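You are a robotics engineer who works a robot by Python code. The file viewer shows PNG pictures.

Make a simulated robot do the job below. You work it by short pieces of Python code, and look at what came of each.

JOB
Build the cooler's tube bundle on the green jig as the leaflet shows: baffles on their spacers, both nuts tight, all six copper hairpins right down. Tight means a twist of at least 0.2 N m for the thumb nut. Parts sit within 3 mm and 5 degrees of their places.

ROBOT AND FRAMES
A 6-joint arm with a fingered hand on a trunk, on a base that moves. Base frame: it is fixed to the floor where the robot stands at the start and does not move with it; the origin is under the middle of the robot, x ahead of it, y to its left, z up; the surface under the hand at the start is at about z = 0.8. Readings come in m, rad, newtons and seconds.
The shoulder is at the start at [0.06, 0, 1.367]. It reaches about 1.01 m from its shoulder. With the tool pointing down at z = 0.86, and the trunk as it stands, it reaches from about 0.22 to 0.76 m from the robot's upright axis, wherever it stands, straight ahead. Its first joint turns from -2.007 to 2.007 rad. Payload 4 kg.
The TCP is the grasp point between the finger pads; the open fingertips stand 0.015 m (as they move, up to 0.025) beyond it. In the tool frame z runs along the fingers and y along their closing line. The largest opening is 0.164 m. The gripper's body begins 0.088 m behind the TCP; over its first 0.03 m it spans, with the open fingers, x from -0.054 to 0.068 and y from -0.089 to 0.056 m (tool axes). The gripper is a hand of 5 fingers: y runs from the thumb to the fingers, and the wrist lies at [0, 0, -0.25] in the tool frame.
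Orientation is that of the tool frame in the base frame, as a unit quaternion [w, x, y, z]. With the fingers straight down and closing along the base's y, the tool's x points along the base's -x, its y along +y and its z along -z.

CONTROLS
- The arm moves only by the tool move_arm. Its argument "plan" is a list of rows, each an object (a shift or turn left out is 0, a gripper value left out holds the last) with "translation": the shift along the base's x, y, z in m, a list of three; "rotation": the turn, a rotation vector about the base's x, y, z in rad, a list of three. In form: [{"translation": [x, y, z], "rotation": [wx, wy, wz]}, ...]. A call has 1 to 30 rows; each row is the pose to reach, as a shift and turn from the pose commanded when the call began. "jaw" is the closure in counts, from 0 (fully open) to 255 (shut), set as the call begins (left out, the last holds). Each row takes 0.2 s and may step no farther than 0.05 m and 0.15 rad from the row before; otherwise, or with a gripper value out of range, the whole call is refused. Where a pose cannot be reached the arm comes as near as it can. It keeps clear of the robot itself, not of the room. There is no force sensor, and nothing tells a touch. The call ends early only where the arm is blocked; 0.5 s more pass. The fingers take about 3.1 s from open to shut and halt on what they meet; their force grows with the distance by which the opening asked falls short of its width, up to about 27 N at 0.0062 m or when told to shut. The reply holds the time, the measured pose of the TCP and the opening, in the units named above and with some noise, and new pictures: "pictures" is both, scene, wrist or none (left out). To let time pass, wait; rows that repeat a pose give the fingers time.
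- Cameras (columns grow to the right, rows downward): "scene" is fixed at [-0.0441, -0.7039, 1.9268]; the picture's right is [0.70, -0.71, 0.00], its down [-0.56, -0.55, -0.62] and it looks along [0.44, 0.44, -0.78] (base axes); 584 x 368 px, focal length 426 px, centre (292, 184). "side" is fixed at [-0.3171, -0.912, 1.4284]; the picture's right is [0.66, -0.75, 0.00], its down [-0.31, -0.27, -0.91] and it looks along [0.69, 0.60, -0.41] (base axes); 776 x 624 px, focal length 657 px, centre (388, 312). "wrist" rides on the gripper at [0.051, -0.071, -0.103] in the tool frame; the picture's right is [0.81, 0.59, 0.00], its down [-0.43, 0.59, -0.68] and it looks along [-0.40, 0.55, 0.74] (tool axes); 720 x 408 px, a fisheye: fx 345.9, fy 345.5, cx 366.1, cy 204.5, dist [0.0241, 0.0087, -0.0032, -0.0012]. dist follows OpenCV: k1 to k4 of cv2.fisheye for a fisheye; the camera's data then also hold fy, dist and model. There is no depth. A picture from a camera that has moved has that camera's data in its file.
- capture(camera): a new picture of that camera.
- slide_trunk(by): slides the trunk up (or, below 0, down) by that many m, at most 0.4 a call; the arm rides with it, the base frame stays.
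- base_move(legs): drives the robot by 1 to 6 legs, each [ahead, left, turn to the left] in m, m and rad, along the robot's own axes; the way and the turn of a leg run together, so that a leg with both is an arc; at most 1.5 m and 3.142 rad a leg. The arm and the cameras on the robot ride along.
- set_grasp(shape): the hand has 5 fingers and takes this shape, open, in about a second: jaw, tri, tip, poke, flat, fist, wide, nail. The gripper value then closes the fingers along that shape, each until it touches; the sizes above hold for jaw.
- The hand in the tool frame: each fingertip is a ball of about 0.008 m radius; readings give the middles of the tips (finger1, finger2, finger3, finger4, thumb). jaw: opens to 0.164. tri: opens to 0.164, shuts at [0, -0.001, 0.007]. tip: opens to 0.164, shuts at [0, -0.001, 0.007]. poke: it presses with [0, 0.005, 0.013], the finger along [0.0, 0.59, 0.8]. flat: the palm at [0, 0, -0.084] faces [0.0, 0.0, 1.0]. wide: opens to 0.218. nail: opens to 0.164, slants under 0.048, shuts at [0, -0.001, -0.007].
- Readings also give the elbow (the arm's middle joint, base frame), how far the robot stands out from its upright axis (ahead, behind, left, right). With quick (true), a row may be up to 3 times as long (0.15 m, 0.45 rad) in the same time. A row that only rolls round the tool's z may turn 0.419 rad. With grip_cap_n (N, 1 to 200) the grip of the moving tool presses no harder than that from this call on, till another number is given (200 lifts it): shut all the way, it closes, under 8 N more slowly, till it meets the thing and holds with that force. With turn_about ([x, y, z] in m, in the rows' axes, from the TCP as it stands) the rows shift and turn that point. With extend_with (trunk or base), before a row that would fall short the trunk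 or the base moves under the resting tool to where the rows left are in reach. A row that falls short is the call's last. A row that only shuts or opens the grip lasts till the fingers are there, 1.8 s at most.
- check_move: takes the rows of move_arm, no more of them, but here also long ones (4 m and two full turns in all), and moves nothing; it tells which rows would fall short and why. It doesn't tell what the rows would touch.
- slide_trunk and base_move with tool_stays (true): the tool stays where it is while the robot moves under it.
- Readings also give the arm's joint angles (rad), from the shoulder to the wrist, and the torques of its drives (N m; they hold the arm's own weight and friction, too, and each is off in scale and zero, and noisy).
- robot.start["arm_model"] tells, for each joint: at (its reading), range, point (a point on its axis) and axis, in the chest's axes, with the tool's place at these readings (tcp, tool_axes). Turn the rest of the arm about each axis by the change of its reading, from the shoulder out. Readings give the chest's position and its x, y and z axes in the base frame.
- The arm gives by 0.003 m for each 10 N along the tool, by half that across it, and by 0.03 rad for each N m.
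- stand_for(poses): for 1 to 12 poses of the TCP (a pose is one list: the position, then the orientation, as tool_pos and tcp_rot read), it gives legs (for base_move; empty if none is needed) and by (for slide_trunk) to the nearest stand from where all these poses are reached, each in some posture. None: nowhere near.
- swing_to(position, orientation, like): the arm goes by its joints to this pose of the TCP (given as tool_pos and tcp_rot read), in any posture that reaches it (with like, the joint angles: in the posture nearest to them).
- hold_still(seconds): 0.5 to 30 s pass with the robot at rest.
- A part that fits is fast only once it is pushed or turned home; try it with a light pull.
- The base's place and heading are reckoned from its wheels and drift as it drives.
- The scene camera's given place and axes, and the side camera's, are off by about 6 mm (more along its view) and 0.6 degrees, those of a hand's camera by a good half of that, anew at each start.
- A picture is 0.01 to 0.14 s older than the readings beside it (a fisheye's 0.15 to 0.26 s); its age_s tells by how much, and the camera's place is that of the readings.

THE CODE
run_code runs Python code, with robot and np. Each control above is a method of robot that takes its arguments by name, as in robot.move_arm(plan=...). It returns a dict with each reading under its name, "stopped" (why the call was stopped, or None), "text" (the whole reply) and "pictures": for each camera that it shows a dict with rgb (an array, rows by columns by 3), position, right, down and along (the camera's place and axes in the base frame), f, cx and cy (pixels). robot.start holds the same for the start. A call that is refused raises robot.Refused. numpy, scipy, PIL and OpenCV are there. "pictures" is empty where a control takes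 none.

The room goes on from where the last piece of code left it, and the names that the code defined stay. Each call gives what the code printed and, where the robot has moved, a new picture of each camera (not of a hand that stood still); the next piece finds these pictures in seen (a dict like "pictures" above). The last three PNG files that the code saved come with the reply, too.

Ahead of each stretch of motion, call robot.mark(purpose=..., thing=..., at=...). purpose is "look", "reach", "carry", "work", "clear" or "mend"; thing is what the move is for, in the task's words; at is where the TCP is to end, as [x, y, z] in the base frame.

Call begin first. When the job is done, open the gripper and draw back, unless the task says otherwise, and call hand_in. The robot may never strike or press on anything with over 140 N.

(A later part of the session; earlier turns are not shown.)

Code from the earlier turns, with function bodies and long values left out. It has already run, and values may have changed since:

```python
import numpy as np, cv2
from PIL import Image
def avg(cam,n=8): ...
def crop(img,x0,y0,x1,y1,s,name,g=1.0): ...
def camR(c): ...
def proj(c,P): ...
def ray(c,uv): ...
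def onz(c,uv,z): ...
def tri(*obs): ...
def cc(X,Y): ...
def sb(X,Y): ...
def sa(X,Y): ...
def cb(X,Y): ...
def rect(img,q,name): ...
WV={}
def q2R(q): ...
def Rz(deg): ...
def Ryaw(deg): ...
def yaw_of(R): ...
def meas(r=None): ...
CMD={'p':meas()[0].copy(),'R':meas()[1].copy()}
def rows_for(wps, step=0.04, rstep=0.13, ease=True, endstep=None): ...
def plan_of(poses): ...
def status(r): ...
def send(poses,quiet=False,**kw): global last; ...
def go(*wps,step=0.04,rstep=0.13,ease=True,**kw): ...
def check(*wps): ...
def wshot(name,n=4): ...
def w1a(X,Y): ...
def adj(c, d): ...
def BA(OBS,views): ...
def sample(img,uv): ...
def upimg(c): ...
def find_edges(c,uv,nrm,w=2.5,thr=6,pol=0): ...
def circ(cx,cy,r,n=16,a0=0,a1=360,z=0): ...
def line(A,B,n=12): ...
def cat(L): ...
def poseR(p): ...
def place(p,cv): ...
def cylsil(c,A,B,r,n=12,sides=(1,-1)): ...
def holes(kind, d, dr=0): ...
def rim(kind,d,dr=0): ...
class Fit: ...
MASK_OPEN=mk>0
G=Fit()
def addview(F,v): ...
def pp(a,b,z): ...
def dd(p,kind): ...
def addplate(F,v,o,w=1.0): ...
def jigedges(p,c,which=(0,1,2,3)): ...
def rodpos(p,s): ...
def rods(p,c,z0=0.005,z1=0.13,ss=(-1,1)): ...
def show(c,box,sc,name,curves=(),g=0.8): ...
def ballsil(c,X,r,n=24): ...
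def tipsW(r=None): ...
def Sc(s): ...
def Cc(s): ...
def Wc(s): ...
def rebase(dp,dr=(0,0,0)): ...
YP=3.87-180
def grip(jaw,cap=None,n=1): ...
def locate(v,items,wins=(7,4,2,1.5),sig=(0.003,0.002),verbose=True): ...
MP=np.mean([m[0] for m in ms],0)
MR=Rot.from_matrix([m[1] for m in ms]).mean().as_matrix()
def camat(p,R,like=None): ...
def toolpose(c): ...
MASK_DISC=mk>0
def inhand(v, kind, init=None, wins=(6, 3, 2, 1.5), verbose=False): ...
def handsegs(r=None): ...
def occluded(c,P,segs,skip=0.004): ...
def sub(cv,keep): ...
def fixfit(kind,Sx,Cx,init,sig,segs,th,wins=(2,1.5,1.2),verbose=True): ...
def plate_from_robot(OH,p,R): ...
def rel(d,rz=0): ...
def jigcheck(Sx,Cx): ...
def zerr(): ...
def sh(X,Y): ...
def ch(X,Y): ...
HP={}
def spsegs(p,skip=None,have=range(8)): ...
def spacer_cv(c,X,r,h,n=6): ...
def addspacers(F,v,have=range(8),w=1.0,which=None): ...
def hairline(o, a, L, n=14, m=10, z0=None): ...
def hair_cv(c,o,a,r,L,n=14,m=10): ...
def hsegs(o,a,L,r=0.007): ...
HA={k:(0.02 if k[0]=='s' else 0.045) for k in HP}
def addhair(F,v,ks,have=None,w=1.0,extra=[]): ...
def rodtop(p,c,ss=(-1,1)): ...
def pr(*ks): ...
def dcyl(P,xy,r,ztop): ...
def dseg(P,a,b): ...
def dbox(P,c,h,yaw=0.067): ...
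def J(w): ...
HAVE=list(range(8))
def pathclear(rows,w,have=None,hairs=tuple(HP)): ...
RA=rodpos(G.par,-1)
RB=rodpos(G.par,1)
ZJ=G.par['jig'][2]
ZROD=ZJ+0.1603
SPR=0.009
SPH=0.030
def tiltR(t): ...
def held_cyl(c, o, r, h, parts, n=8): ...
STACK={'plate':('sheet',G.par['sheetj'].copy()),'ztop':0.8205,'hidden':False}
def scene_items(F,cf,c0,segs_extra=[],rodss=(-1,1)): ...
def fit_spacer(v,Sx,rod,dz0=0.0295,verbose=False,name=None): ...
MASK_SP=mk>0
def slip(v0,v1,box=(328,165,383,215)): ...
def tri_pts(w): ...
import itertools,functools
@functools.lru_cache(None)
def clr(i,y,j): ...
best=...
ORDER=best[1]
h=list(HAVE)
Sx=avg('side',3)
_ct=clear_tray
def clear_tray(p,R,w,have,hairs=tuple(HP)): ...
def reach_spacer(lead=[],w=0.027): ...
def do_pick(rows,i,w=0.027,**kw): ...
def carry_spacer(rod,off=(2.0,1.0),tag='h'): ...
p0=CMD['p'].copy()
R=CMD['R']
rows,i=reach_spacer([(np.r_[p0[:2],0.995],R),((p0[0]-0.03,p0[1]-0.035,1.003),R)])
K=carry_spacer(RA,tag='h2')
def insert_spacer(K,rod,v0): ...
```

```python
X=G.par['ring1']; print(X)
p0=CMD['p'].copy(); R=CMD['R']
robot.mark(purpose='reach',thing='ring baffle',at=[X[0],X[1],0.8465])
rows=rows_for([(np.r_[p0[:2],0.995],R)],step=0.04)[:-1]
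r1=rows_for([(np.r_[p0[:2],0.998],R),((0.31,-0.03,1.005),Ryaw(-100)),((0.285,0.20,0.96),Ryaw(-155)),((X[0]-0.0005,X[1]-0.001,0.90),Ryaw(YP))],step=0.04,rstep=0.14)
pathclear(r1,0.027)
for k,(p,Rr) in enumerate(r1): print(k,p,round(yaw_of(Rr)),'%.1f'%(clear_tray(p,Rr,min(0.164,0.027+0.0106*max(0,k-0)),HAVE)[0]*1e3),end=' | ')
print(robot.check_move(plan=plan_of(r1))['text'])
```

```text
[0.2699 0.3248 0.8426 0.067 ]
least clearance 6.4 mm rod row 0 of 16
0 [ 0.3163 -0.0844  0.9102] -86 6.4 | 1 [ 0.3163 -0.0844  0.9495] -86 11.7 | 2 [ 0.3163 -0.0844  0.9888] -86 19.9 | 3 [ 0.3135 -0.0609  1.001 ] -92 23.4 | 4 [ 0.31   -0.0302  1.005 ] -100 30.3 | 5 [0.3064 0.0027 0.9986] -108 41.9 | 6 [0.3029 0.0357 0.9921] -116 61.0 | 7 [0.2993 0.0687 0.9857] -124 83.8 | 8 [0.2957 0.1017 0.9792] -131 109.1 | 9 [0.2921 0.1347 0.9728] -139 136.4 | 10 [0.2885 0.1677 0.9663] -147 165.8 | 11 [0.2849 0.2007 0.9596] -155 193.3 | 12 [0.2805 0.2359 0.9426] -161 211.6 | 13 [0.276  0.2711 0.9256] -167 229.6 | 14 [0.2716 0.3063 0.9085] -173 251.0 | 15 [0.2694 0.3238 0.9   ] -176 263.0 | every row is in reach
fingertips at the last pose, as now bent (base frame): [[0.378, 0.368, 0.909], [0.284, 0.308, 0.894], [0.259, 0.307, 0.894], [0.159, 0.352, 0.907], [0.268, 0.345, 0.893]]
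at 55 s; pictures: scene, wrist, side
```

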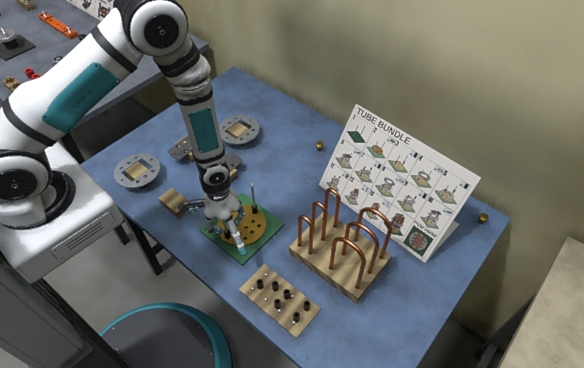

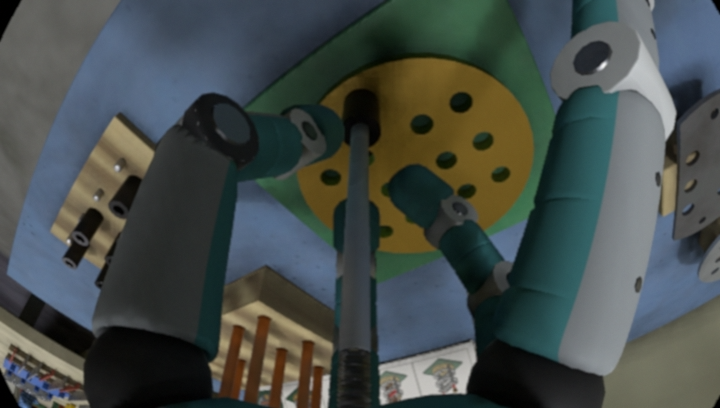

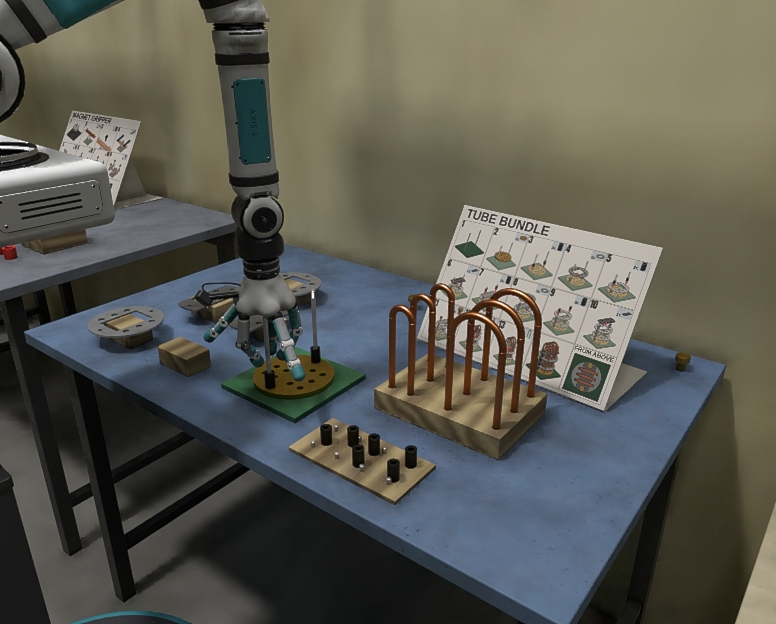

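```python
send(r1,jaw=0,grip_cap_n=200)
last=robot.set_grasp(shape='jaw'); status(last)
v=wshot('r1'); v['mask']=MASK_OPEN
def plate_items(o,kind): return [('h',lambda p,c:place(o,holes(kind,dd(p,kind),p['dr'][0]))),('r',lambda p,c:place(o,rim(kind,p['d'],p['dr'][0])))]
F=inhand(v,'ring',[0,0,X[2]-0.90,0,0,0],wins=(8,5,3,2,1.5))
print(plate_from_robot(F.par['o'],*meas())*1e3,plate_from_robot(F.par['o'],CMD['p'],CMD['R'])*1e3)
F.draw(F.cf,(160,0,560,300),3,'a.png')
```

```text
t 58.8 pos [0.2708 0.3253 0.8959] yaw -176.22 err mm [ 1.4  1.5 -4.1] rot mrad [ 0.1 -4.  -1.5] w 0.1638 tq [-0.33, -15.13, -0.51, -4.66, -0.28, 0.01, 0.14] 
t 59.7 pos [0.2709 0.3251 0.8961] yaw -176.10 err mm [ 1.5  1.3 -3.9] rot mrad [ 2.1 -3.9  0.5] w 0.1638 tq [-0.42, -15.88, -0.97, -4.33, -0.05, -0.04, -0.03] 
in hand [ -1.61  -0.74 -54.3   -0.53  -1.28   2.21] [('0.09', 116), ('0.14', 58)]
[269.5552 324.3694 841.7957  67.5117   0.7059  -1.8135] [267.8117 322.9941 845.7031  67.0138  -1.4289   2.1185]
at 60 s; pictures: scene, wrist, side, a.png
```

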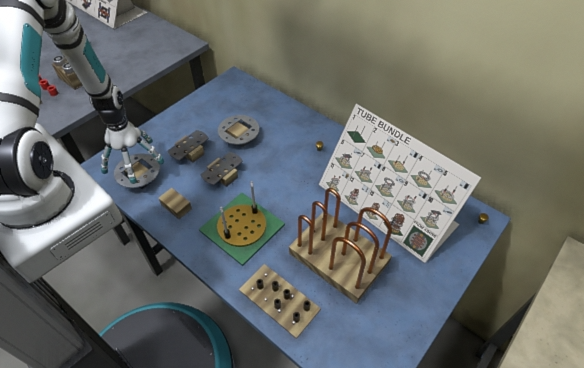

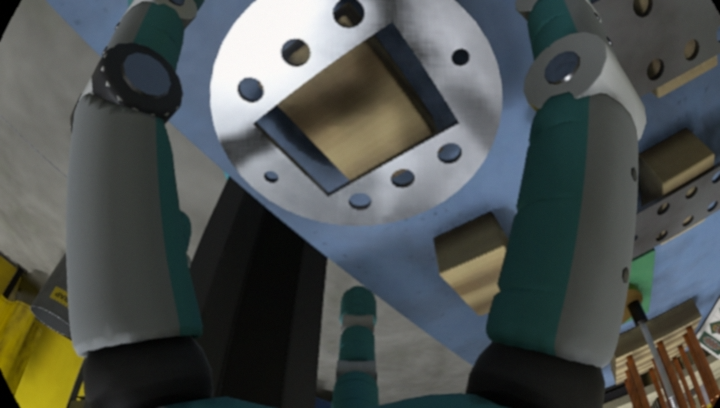

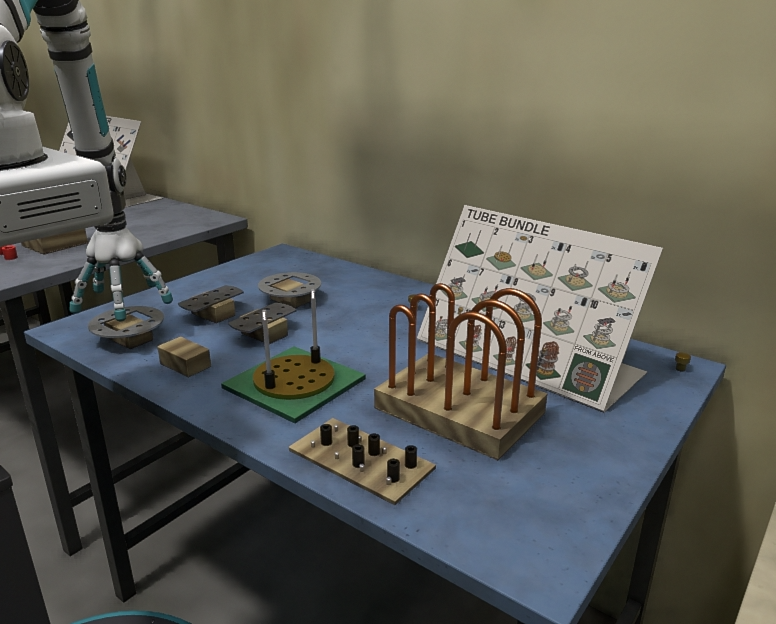

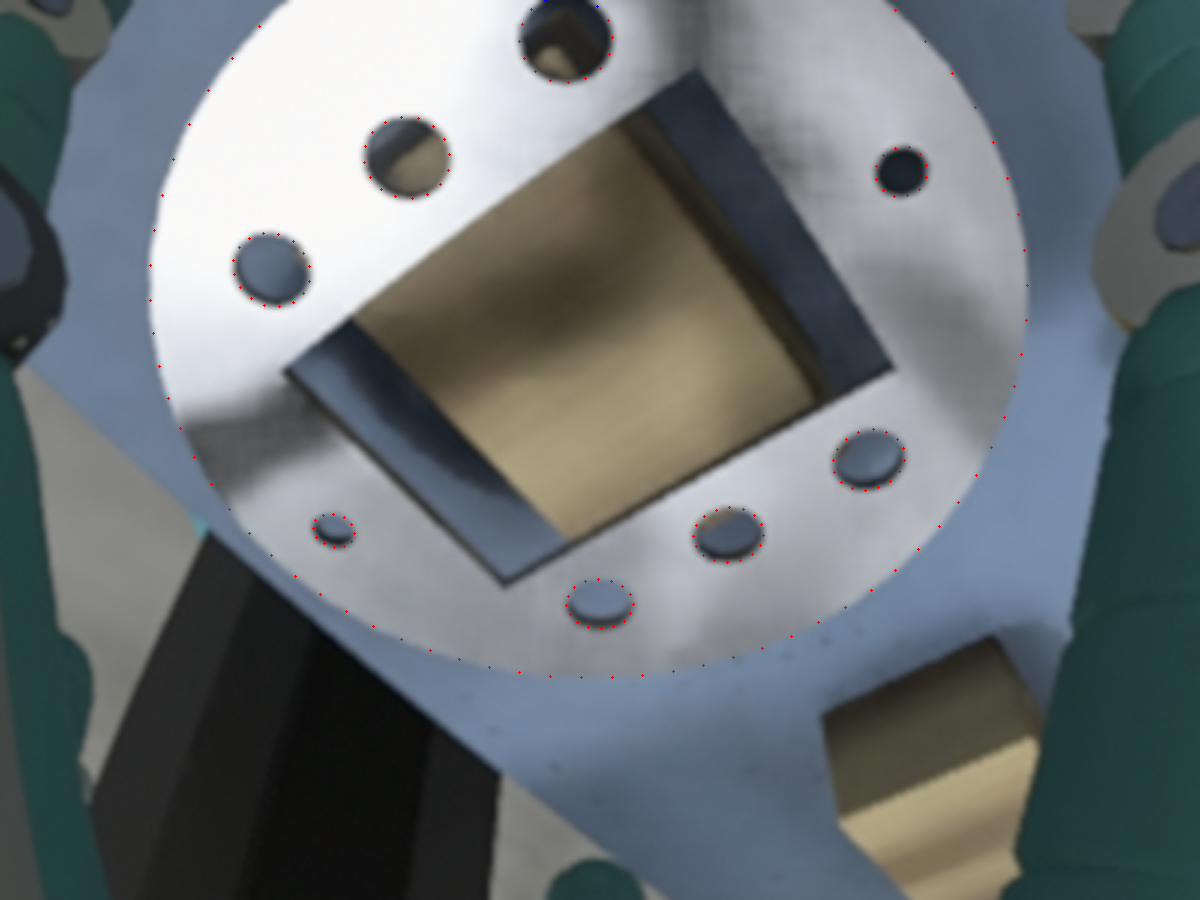

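```python
print(last['text'])
dv=Rz(3.87)@F.par['o'][:3]
go((CMD['p']+dv+[0,0,0.0035],CMD['R']),step=0.022)
v=wshot('r2'); v['mask']=MASK_OPEN
F=inhand(v,'ring',[0,0,-0.004,0,0,0],wins=(8,5,3,2,1.5)); print(last['text'])
```

```text
time_s: 59.7
tool_pos: [0.2709, 0.3251, 0.8961]
tcp_rot: [-0.001, 0.999, 0.034, 0.002]
gripper_width: 0.1638
shape: jaw
fingertips: [[0.0854, -0.0273, 0.0054], [0.0527, 0.0736, 0.0065], [-0.0527, 0.0734, 0.0072], [-0.0859, -0.028, 0.007], [-0.0001, -0.0899, 0.0077]]
joint angles: [-0.822, 0.97, 0.0, 1.953, 0.002, 0.213, 2.323]
joint torques: [-0.42, -15.88, -0.97, -4.33, -0.05, -0.04, -0.03]
elbow: [0.1804, 0.2315, 1.5336]
trunk travel left (down, up): [-0.895, 0.095]
robot x, y, heading: [-0.0879, -0.0007, 0.002]
stands out: [0.457, 0.317, 0.425, 0.308]
chest position: [-0.0874, 0.0029, 1.368]
chest axes: [[1.0, 0.0001, -0.0011], [-0.0001, 1.0, -0.0024], [0.0011, 0.0024, 1.0]]
t 60.9 pos [0.2699 0.3239 0.8477] yaw -176.10 err mm [ 2.1  0.9 -1.5] rot mrad [ 2.1 -1.9  0.5] w 0.1637 tq [-0.07, -15.8, -0.84, -4.15, 0.04, -0.09, -0.01] 
in hand [ 0.23  0.54 -5.05 -0.69 -1.29  1.29] [('0.13', 118), ('0.29', 30)]
time_s: 60.9
tool_pos: [0.2699, 0.3239, 0.8477]
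tcp_rot: [-0.001, 0.999, 0.034, 0.001]
gripper_width: 0.1637
shape: jaw
fingertips: [[0.0854, -0.0273, 0.0054], [0.0527, 0.0736, 0.0065], [-0.0527, 0.0734, 0.0072], [-0.0859, -0.028, 0.007], [0.0002, -0.0903, 0.0066]]
joint angles: [-0.822, 1.103, 0.0, 1.873, 0.003, 0.161, 2.323]
joint torques: [-0.07, -15.8, -0.84, -4.15, 0.04, -0.09, -0.01]
elbow: [0.1948, 0.2441, 1.4891]
joints allow a turn about the tool's z of: [0.698, -5.411]
trunk travel left (down, up): [-0.895, 0.095]
robot x, y, heading: [-0.0879, -0.0007, 0.002]
stands out: [0.455, 0.317, 0.424, 0.308]
chest position: [-0.0873, 0.0029, 1.368]
chest axes: [[1.0, 0.0001, -0.0011], [-0.0001, 1.0, -0.0024], [0.0011, 0.0024, 1.0]]
at 61 s; pictures: scene, wrist, side
```

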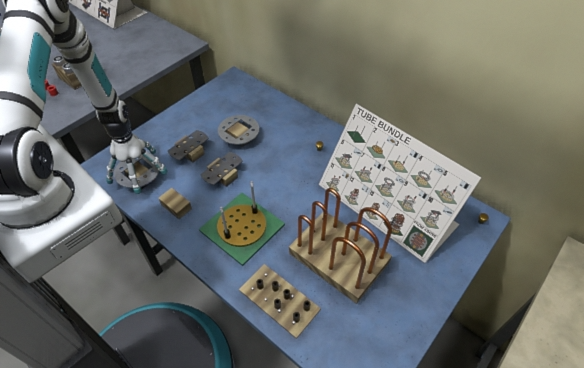

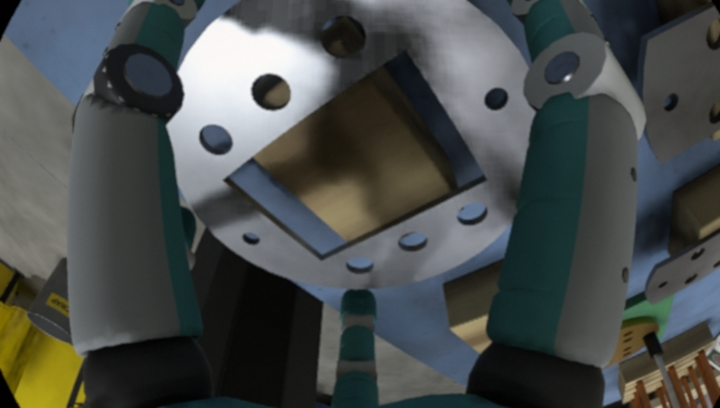

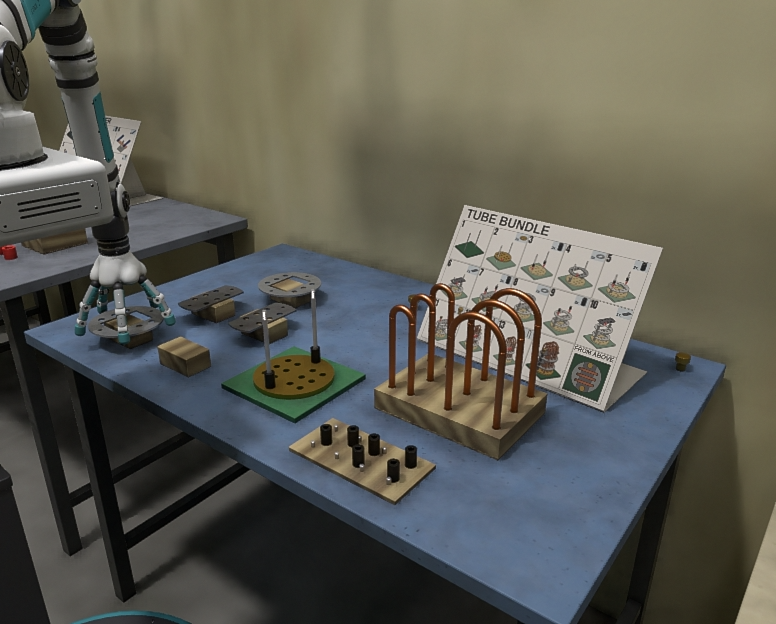

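```python
send([rel((0,0,-2.2))],jaw=10)
grip(255)
v=wshot('r3'); v['mask']=MASK_DISC
F=inhand(v,'ring',[0,0,-0.004,0,0,0],wins=(8,5,3,2,1.5)); OH=F.par['o'].copy()
assert -0.0065<OH[2]<0.002 and abs(OH[4])<0.02 and abs(OH[5])<0.02
def plate_target(OH,gap,th,bias=(1.0,0.4)):
    # TCP that puts the plate's centre over the jig, its underside gap above the rods' tops
    yaw=np.degrees(G.par['jig'][3]-OH[3])-180; R=Ryaw(yaw); d=(R@np.diag([1,-1,-1.]))@OH[:3]
    return np.r_[G.par['jig'][:2]-np.array(bias)*1e-3,ZROD+gap+th]-d,R
T,R=plate_target(OH,0.008,0.003); print(T,yaw_of(R))
robot.mark(purpose='carry',thing='ring baffle',at=[T[0],T[1],0.857])
p0=CMD['p'].copy()
go((p0+[0,0,0.02],CMD['R'],0.015),((0.30,0.21,0.96),R),((0.335,0.075,1.003),R),(np.r_[T[:2],1.0]+[-0.004,0.015,0],R),(np.r_[T[:2],0.995],R,0.012),(T,R,0.008),step=0.035)
v=wshot('r4',6); v['mask']=MASK_DISC; Sx=avg('side',8); Cx=avg('scene',8)
F=inhand(v,'ring',OH); OH=F.par['o'].copy()
o0=plate_from_robot(OH,*meas()); print(o0*1e3)
K=fixfit('ring',Sx,Cx,o0,[.002,.002,.001,.005,.003,.003],handsegs(),0.003); print((K.par['o'][:4]-G.par['jig'])*1e3)
crop(v['rgbf'],160,0,560,330,3,'a.png',0.8)
```

```text
t 61.6 pos [0.2691 0.3228 0.8447] yaw -176.10 err mm [ 1.3 -0.2 -2.3] rot mrad [ 2.1 -3.9  0.5] w 0.157 tq [0.02, -16.21, -0.61, -3.56, 0.07, -0.09, -0.11] 
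t 62.2 pos [0.2709 0.3231 0.8463] yaw -176.10 err mm [ 3.1  0.1 -0.7] rot mrad [ 6.1 -3.8  0.5] w 0.1548 tq [0.07, -15.48, -0.59, -3.74, -0.09, 0.14, 0.01] 
tips [[0.0759, -0.0232, 0.009], [0.046, 0.0641, 0.0091], [-0.0466, 0.0645, 0.0102], [-0.0753, -0.0246, 0.0093], [0.0001, -0.081, 0.0092]] radii [0.0794 0.0789 0.0796 0.0792 0.081 ]
in hand [ 0.61  0.71 -3.83 -0.71 -4.64  3.56] [('0.13', 119), ('0.38', 30)]
[ 0.3754 -0.0806  0.985 ] -176.1181141499336
t 66.3 pos [ 0.3757 -0.0807  0.9843] yaw -176.22 err mm [ 0.3 -0.1 -0.7] rot mrad [ 4.1 -1.9 -1.7] w 0.1545 tq [0.49, -14.34, -0.45, -6.37, -0.09, -0.07, 0.01] 
in hand [ 0.92  1.06 -4.27 -3.31 -7.42  4.15] [('0.14', 115), ('0.23', 26)]
[376.5537 -79.5688 980.0336  62.725   -3.609    1.7857]
Sh:97/99,0.11 Sr:33/38,0.21 Ch:57/59,0.17 Cr:25/25,0.59
o [377.5  -78.91 980.79  63.87  -2.66   0.5 ] +- [0.35 0.41 0.26 3.31 2.02 2.18]
drS [-0.29] +- [0.14]
drC [-0.28] +- [0.19]
[  0.5462   0.5387 170.9479  -3.1703]
at 66 s; pictures: scene, wrist, side, a.png
```

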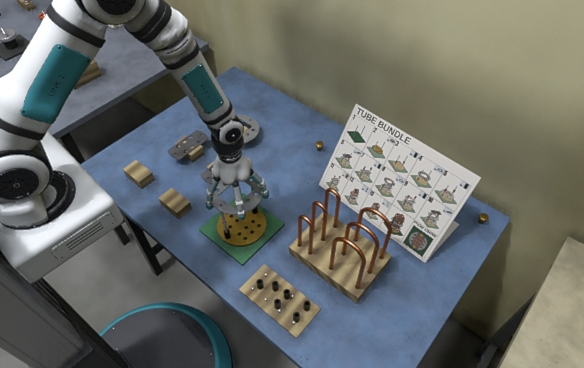

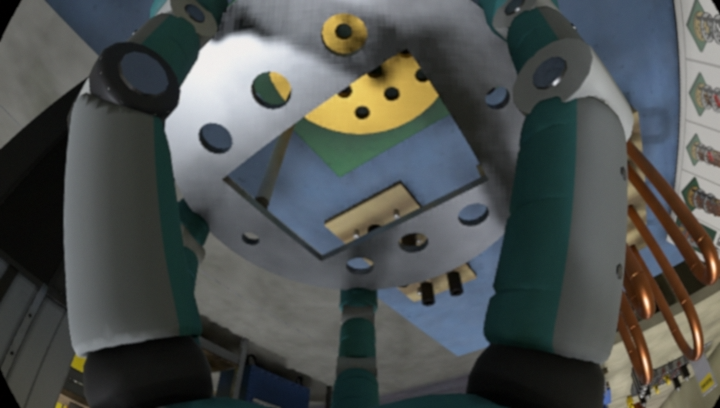

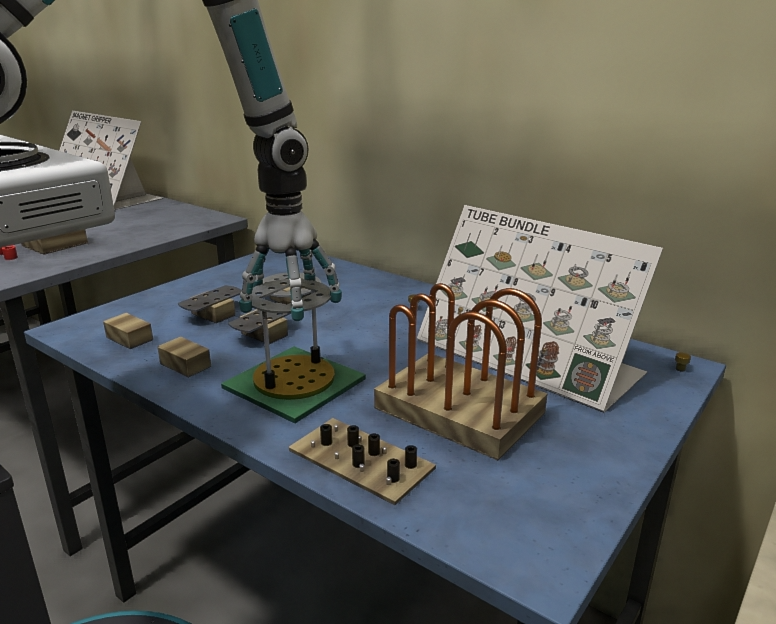

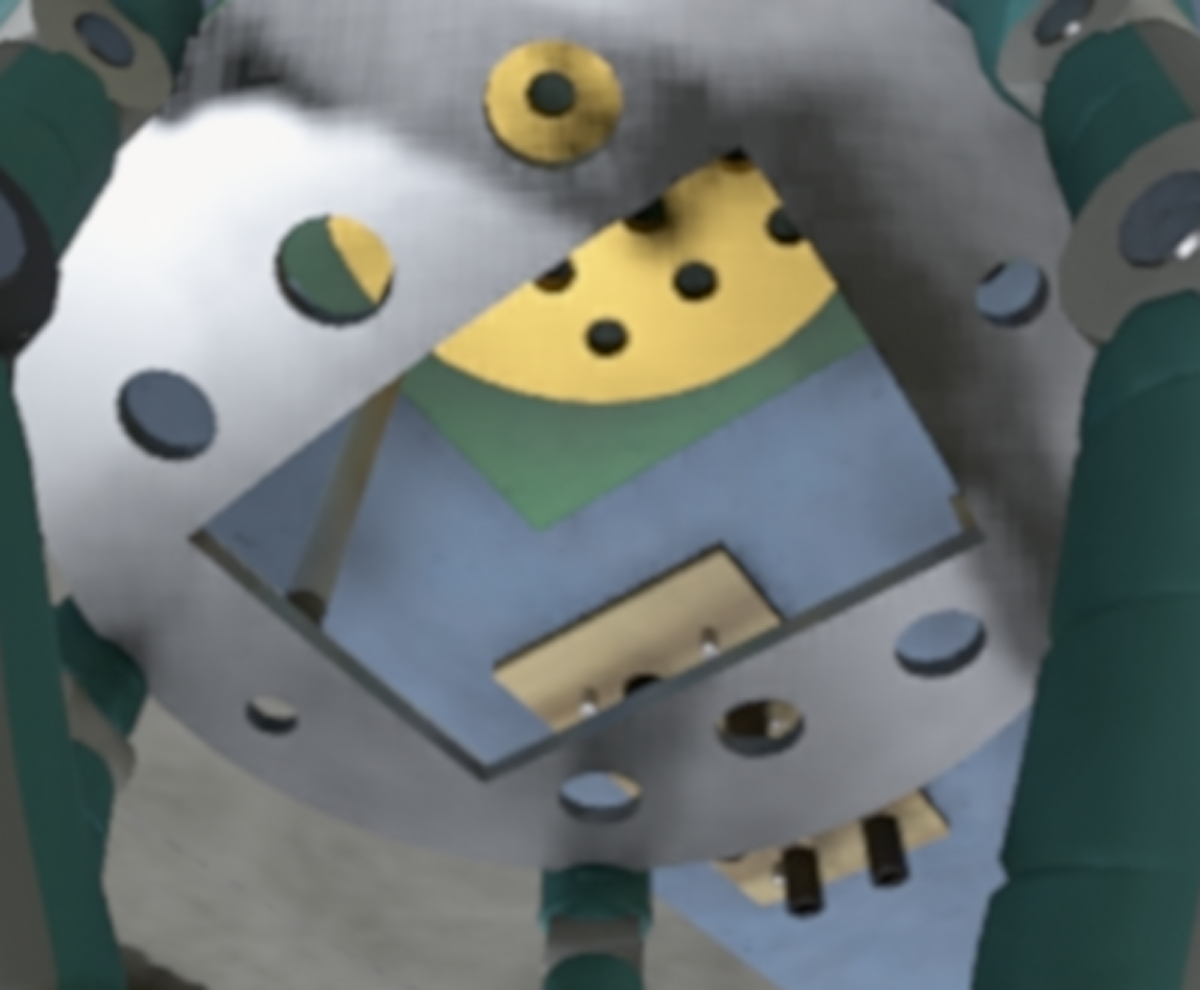

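```python
c=F.cf(None)
for uv in [(190,538),(740,140),(985,540),(487,782)]:
    print(poseR(OH).T@(onz(c,(160+uv[0]/3,uv[1]/3),OH[2])-OH[:3]))
def seen_past(c,P,o,kind,th=0.003,m=0.002):
    # is the point visible past a plate with pose o?
    R=poseR(o); a=R.T@(c['position']-o[:3]); Q=(P-o[:3])@R; vis=np.ones(len(P),bool)
    for z in (0,-th):
        t=(z-a[2])/(Q[:,2]-a[2]); X=a+(Q-a)*t[:,None]; x,y=X[:,0],X[:,1]
        free=np.hypot(x,y)>0.075+m
        if kind=='ring': free|=(np.abs(x)<WIN[0]-m)&(np.abs(y)<WIN[1]-m)
        if kind=='strip': free|=np.abs(y)>0.0325+m
        vis&=free|(t>1)|(t<0)
    return vis
WIN=(0.0415,0.0315)
PLATES=[('sheet',G.par['sheetj'].copy(),0.01)]
def stack_occ():
    S=[]
    for X in (RA,RB): S+=[(np.r_[X[:2],0.826],np.r_[X[:2],STACK['ztop']-0.004],0.0115),(np.r_[X[:2],0.85],np.r_[X[:2],ZROD],0.005)]
    return S
HAIRS=list(HP)
def scene_items(F,cf,c0,held=None,segs=[],hair=True):
    occ=stack_occ()+segs; plates=PLATES+([held] if held else [])
    def add(nm,fn,w=1.0,occ=occ,skipo=None):
        P=fn(F.par,c0)[0]; keep=~occluded(c0,P,occ,skip=0.012) if occ else np.ones(len(P),bool)
        for k,o,th in plates:
            if o is not skipo: keep&=seen_past(c0,P,o,k,th)
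        uv=proj(c0,P); keep&=(uv[:,0]>0)&(uv[:,0]<720)&(uv[:,1]>0)&(uv[:,1]<408)
        if keep.sum()>2: F.item(nm,cf,lambda p,c:sub(fn(p,c),keep),w)
    for kind,o,th in PLATES:
        d=dd(G.par,kind); n=len(holes(kind,d)[0]); w=1.0 if kind=='sheet' else STACK.get('w',0.7)
        add(kind+'h',lambda p,c,kind=kind,o=o,d=d,n=n:place(o,sub(holes(kind,d,p['dr'][0]),np.arange(n)>=24)),w,skipo=o)
        add(kind+'r',lambda p,c,kind=kind,o=o,d=d:place(o,rim(kind,d,p['dr'][0])),w,skipo=o)
    add('jig',jigedges)
    if STACK['ztop']-ZJ<0.125: add('rods',lambda p,c:rods(p,c,STACK['ztop']-ZJ+0.005,0.139),1.0,segs)
    for j in HAVE: add('sp%d'%j,lambda p,c,j=j:spacer_cv(c,np.r_[G.par['sp%d'%j],0.836],SPR,SPH),0.5,occ+spsegs(G.par,j,HAVE))
    if hair:
        for k in HAIRS: add(k,lambda p,c,k=k:hair_cv(c,G.par[k],HA[k],0.0054,0.128),0.3,occ+sum([hsegs(G.par[j],HA[j],0.134,0.008) for j in HAIRS if j!=k],[]))
STACK['ztop']=0.8505
def newfit():
    F=Fit()
    for k in G.par: F.add(k,G.par[k])
    F.par['jd']=F.par['jd'].copy(); F.par['jd'][1]=0.0037
    F.add('n',np.zeros(6),[.003]*3+[.0012]*3); F.add('dr',[0.0001],0.0003); return F
def fit_plate(v,OH,kind,name=None,verbose=False):
    F=newfit(); upimg(v); cf=lambda p:adj(adj(v,p['n']),p['W'])
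    scene_items(F,cf,cf(F.par),(kind,plate_from_robot(OH,*toolpose(v)),0.003))
    F.solve((5,3,2,1.5),free=['n','dr'],verbose=verbose); tp,tR=toolpose(adj(v,F.par['n'])); o=plate_from_robot(OH,tp,tR)
    print('wrist: plate-jig',np.round((o[:4]-G.par['jig'])*1e3,2),'tilt',np.round(o[4:]*1e3,1),'sd',np.round(F.sd['n']*1e3,2),'tool-CMD',np.round((tp-CMD['p'])*1e3,2))
    if name: F.draw(cf,(160,0,720,408),2.5,name)
    return o
ow=fit_plate(v,OH,'ring','a.png',True)
```

```text
[-0.0424  0.0306  0.0001]
[0.0432 0.0315 0.0004]
[ 0.0428 -0.0307 -0.0001]
[-0.0426 -0.0313 -0.0004]
sheeth:44/44,0.11 sheetr:18/18,0.13 jig:19/19,0.07 rods:27/28,0.27 sp1:5/5,0.56 sp6:21/21,0.29 sp7:21/21,0.35 s1:0/64,-1.00 s2:2/68,0.97 s3:42/68,0.79 l1:0/32,-1.00 l2:10/59,0.79 l3:48/62,0.12
n [-0.44  0.28  0.83  0.83  0.37  0.01] +- [1.66 1.05 0.63 0.32 0.57 0.38]
dr [-0.07] +- [0.05]
wrist: plate-jig [  0.8    0.49 170.97  -3.98] tilt [-5.2 -1.6] sd [1.66 1.05 0.63 0.32 0.57 0.38] tool-CMD [1.49 0.52 0.11]
at 66 s; pictures: a.png
```

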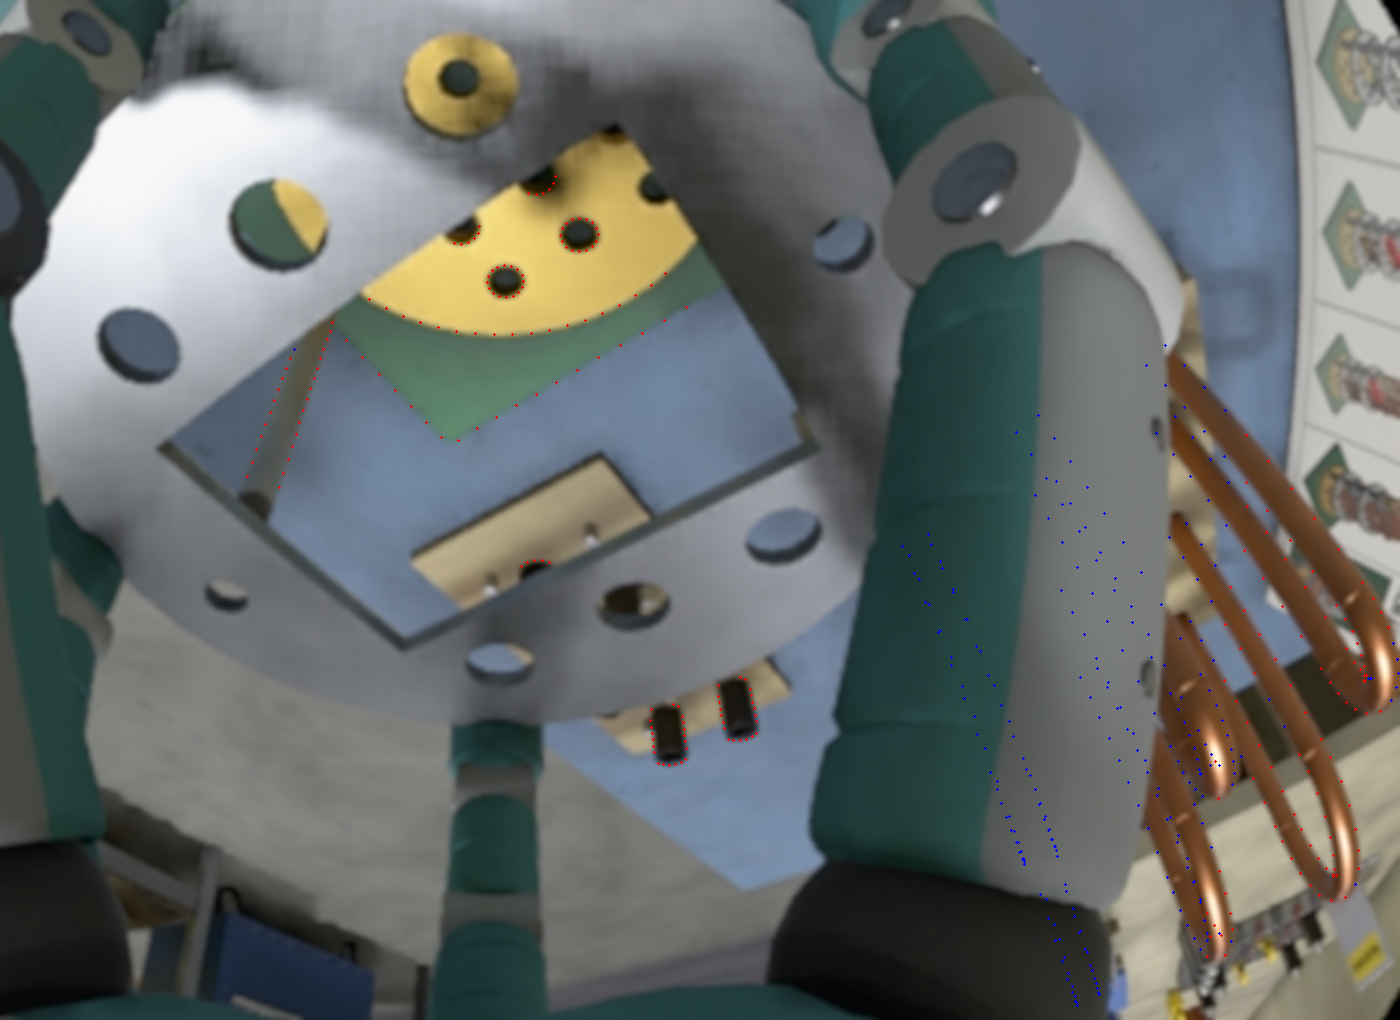

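```python
def lower_plate(dxy,dyaw,zs):
    send([rel((dxy[0],dxy[1],z),dyaw) for z in zs])
def measure_plate(kind,tag='tmp',name=None,mask=None,fixed=True):
    global OH
    v=wshot(tag,5); v['mask']=MASK_DISC if mask is None else mask
    F=inhand(v,kind,OH); OH=F.par['o'].copy(); ow=fit_plate(v,OH,kind,name)
    if fixed:
        Sx=avg('side',6); Cx=avg('scene',6)
        K=fixfit(kind,Sx,Cx,ow,[.002,.002,.001,.005,.003,.003],handsegs(),0.003,verbose=False); print('fixed: plate-jig',np.round((K.par['o'][:4]-G.par['jig'])*1e3,2))
        return ow,K.par['o']
    return ow,ow
lower_plate((-0.7,-0.5),0.2,(-3,-6.5,-9.5,-12))
ow,of=measure_plate('ring','r5')
crop(WV['r5']['rgbf'],475,75,525,120,14,'a.png',0.6);crop(WV['r5']['rgbf'],228,215,278,260,14,'b.png',0.6)
```

```text
t 67.3 pos [ 0.375  -0.0813  0.9736] yaw -176.10 err mm [ 0.3 -0.2  0.6] rot mrad [ 4.1 -1.9 -3.2] w 0.1544 tq [0.37, -15.08, -0.32, -5.66, 0.01, -0.05, -0.1] 
in hand [ 0.89  1.23 -4.32 -3.6  -7.24  4.86] [('0.13', 118), ('0.28', 23)]
wrist: plate-jig [ -0.27   0.38 159.53  -4.  ] tilt [-7.9  0.1] sd [1.41 1.02 0.59 0.29 0.48 0.34] tool-CMD [1.16 0.75 0.72]
fixed: plate-jig [  0.2    0.52 159.12  -4.36]
at 67 s; pictures: scene, wrist, side, a.png, b.png
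```

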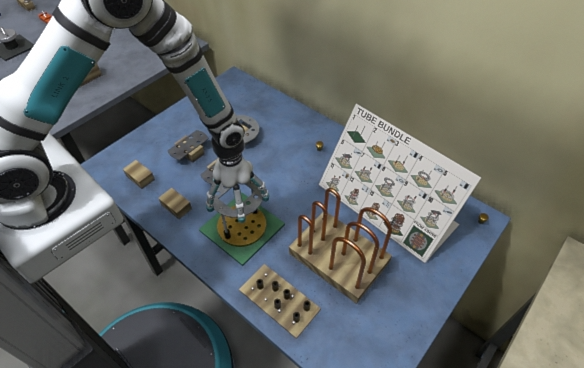

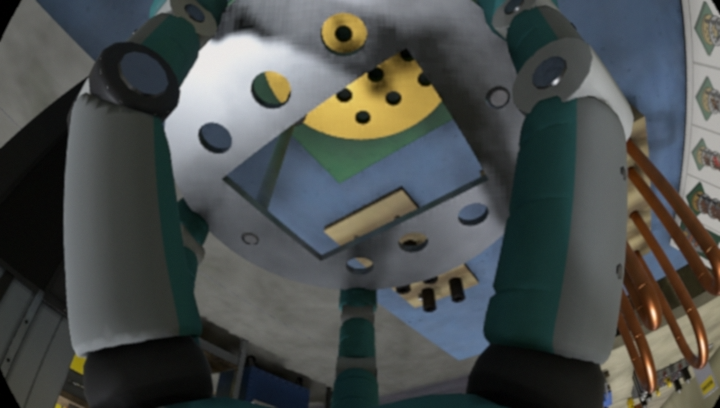

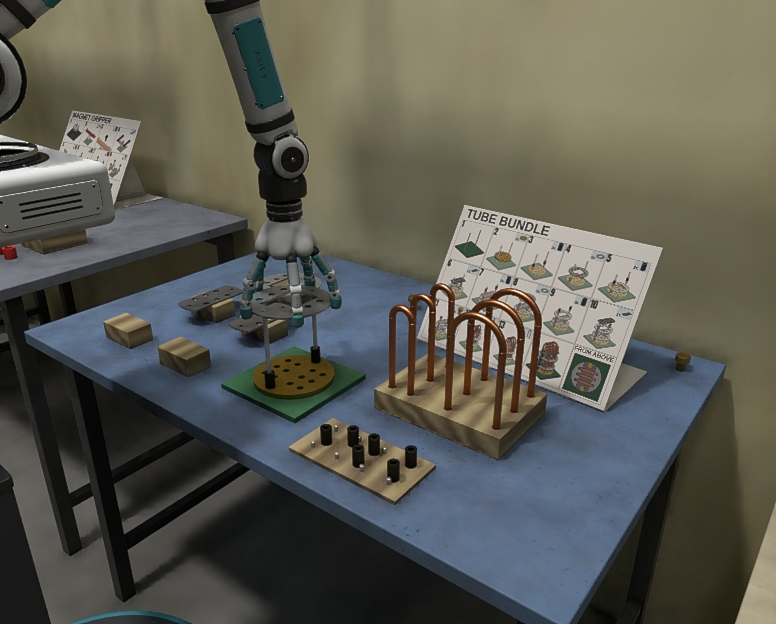

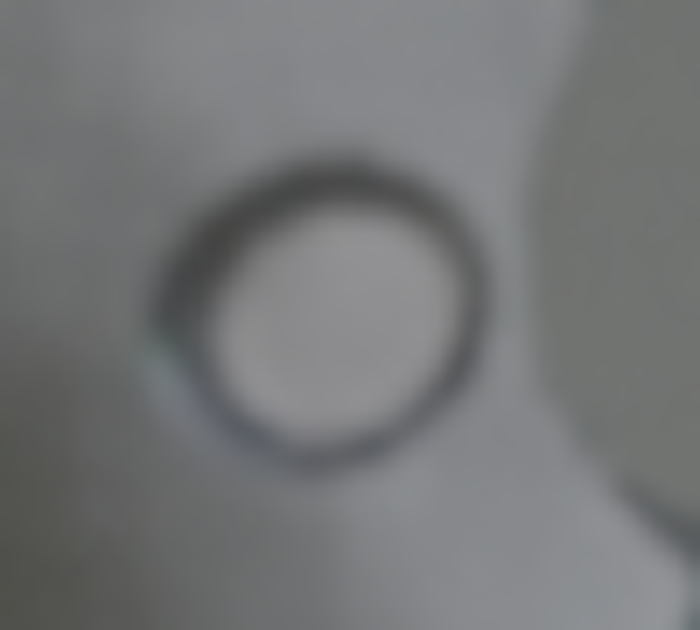

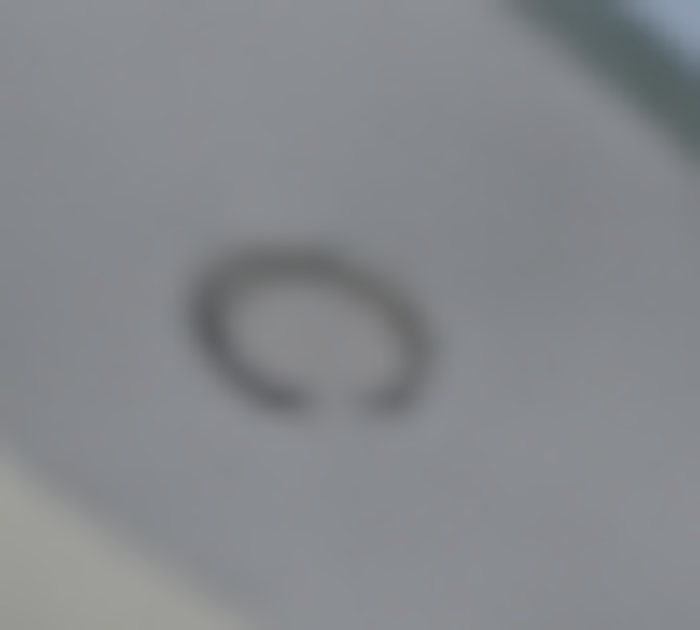

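```python
z0=zerr()
lower_plate((0,-0.3),0.15,(-4,-9,-12,-15,-18))
ow,of=measure_plate('ring','r6',fixed=False)
if zerr()<2.0 and abs(ow[2]-ZJ-0.1413)<0.0015:
    go(rel((0.3,0,-40)),step=0.018)
    ow,of=measure_plate('ring','r7',fixed=False)
```

```text
t 68.6 pos [ 0.3758 -0.0807  0.9594] yaw -175.64 err mm [1.1 0.7 4.4] rot mrad [ 3.3 18.1  2.2] w 0.1541 tq [0.78, -11.2, -0.45, -4.63, -0.22, -1.15, -0.16] 
in hand [ 0.84  1.38 -3.42 -5.04 -9.8  23.49] [('0.16', 111), ('0.42', 19)]
wrist: plate-jig [  0.16   0.01 146.32   1.49] tilt [-11.9  33.8] sd [1.4  0.99 0.59 0.27 0.45 0.32] tool-CMD [1.71 0.51 4.62]
at 69 s; pictures: scene, wrist, side
```

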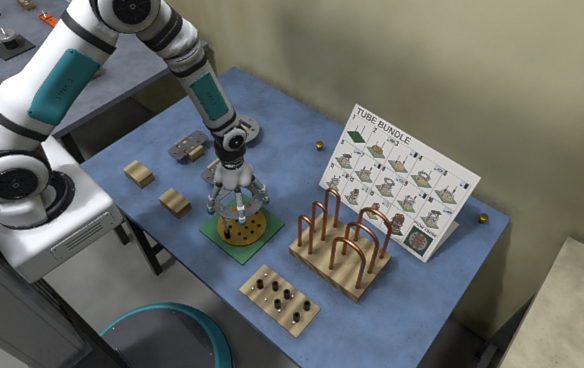

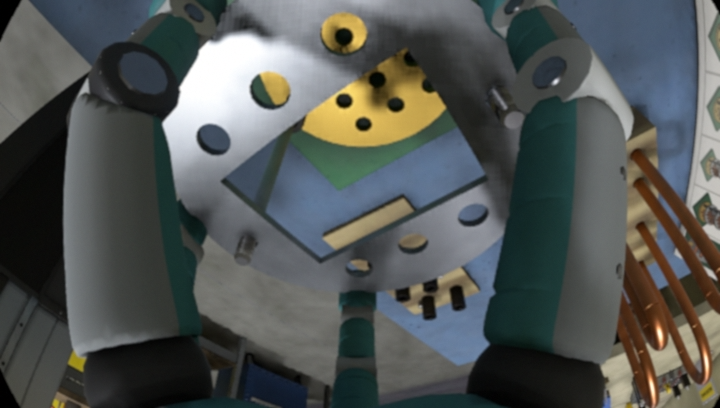

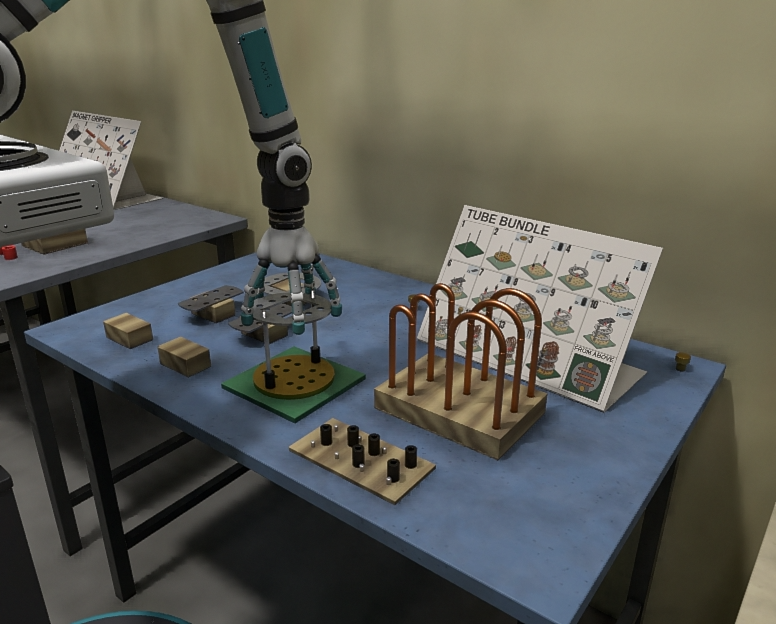

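```python
def rods_in_plate(v,OH,kind,h0,name=None,verbose=True):
    c=dict(v); c['position']=np.diag([1,-1,-1.])@MP; c['right'],c['down'],c['along']=MR@np.diag([1,-1,-1.]); c=adj(c,G.par['W']); c['_up']=upimg(v); c['mask']=None
    F=Fit(); cf=lambda p:c; Rp=poseR(OH); up=(v['tR']@np.diag([1,-1,-1.])).T@[0,0,1.]
    F.add('r',[0.003],0.0002); F.add('hr',[0.004],0.0002)
    for s,h in zip((-1,1),h0):
        F.add('p%d'%s,[0,0,h],[.001,.001,.0004]); F.add('h%d'%s,[0,0],0.0003)
        def fn(p,c,s=s):
            q=p['p%d'%s]; B=OH[:3]+Rp@[s*0.06+q[0],q[1],0]; Tt=B+up*q[2]; L=[circ(Tt[0],Tt[1],p['r'][0],16,z=Tt[2])]
            if h0[0]>0.004: L.append(cylsil(c,B+up*0.001,Tt-up*0.001,p['r'][0],6))
            return cat(L)
        F.item('rod%d'%s,cf,fn)
        az=np.degrees(np.arctan2(*(np.array([s*0.06,0])-c['position'][:2])[::-1]))
        F.item('hole%d'%s,cf,lambda p,c,s=s,az=az:place(OH,circ(s*0.06+p['h%d'%s][0],p['h%d'%s][1],p['hr'][0],14,*((az+80,az+280) if h0[0]>0.004 else (0,360)))))
    F.solve((1.5,1.2,1.0),thr=3,verbose=verbose)
    if name:
        F.draw(cf,(480,75,530,135),14,'_1.png',0.6);F.draw(cf,(222,215,272,275),14,'_2.png',0.6)
        Image.fromarray(np.hstack([np.array(Image.open('_1.png')),np.array(Image.open('_2.png'))])).save(name); import os; os.remove('_1.png'); os.remove('_2.png')
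    return F
F5=inhand(WV['r5'],'ring',OH); rods_in_plate(WV['r5'],F5.par['o'],'ring',(0.0008,0.0008),'a.png')
rods_in_plate(WV['r6'],OH,'ring',(0.012,0.016),'b.png')
```

```text
in hand [ 0.89  1.23 -4.32 -3.6  -7.24  4.88] [('0.13', 118), ('0.28', 23)]
rod-1:15/16,0.20 hole-1:14/14,0.08 rod1:16/16,0.08 hole1:11/14,0.08
r [2.98] +- [0.04]
hr [4.32] +- [0.04]
p-1 [ 0.3  -0.15  0.71] +- [0.4  0.24 0.36]
h-1 [-0.07 -0.12] +- [0.11 0.09]
p1 [0.22 0.15 0.84] +- [0.06 0.24 0.39]
h1 [ 0.01 -0.09] +- [0.08 0.06]
rod-1:25/28,0.36 hole-1:12/14,0.24 rod1:25/28,0.19 hole1:13/14,0.16
r [3.08] +- [0.03]
hr [4.09] +- [0.06]
p-1 [ 0.46 -0.03 11.91] +- [0.44 0.25 0.35]
h-1 [0.17 0.17] +- [0.13 0.12]
p1 [ 0.51 -0.07 16.03] +- [0.05 0.27 0.38]
h1 [ 0.37 -0.13] +- [0.06 0.11]
at 69 s; pictures: a.png, b.png
```

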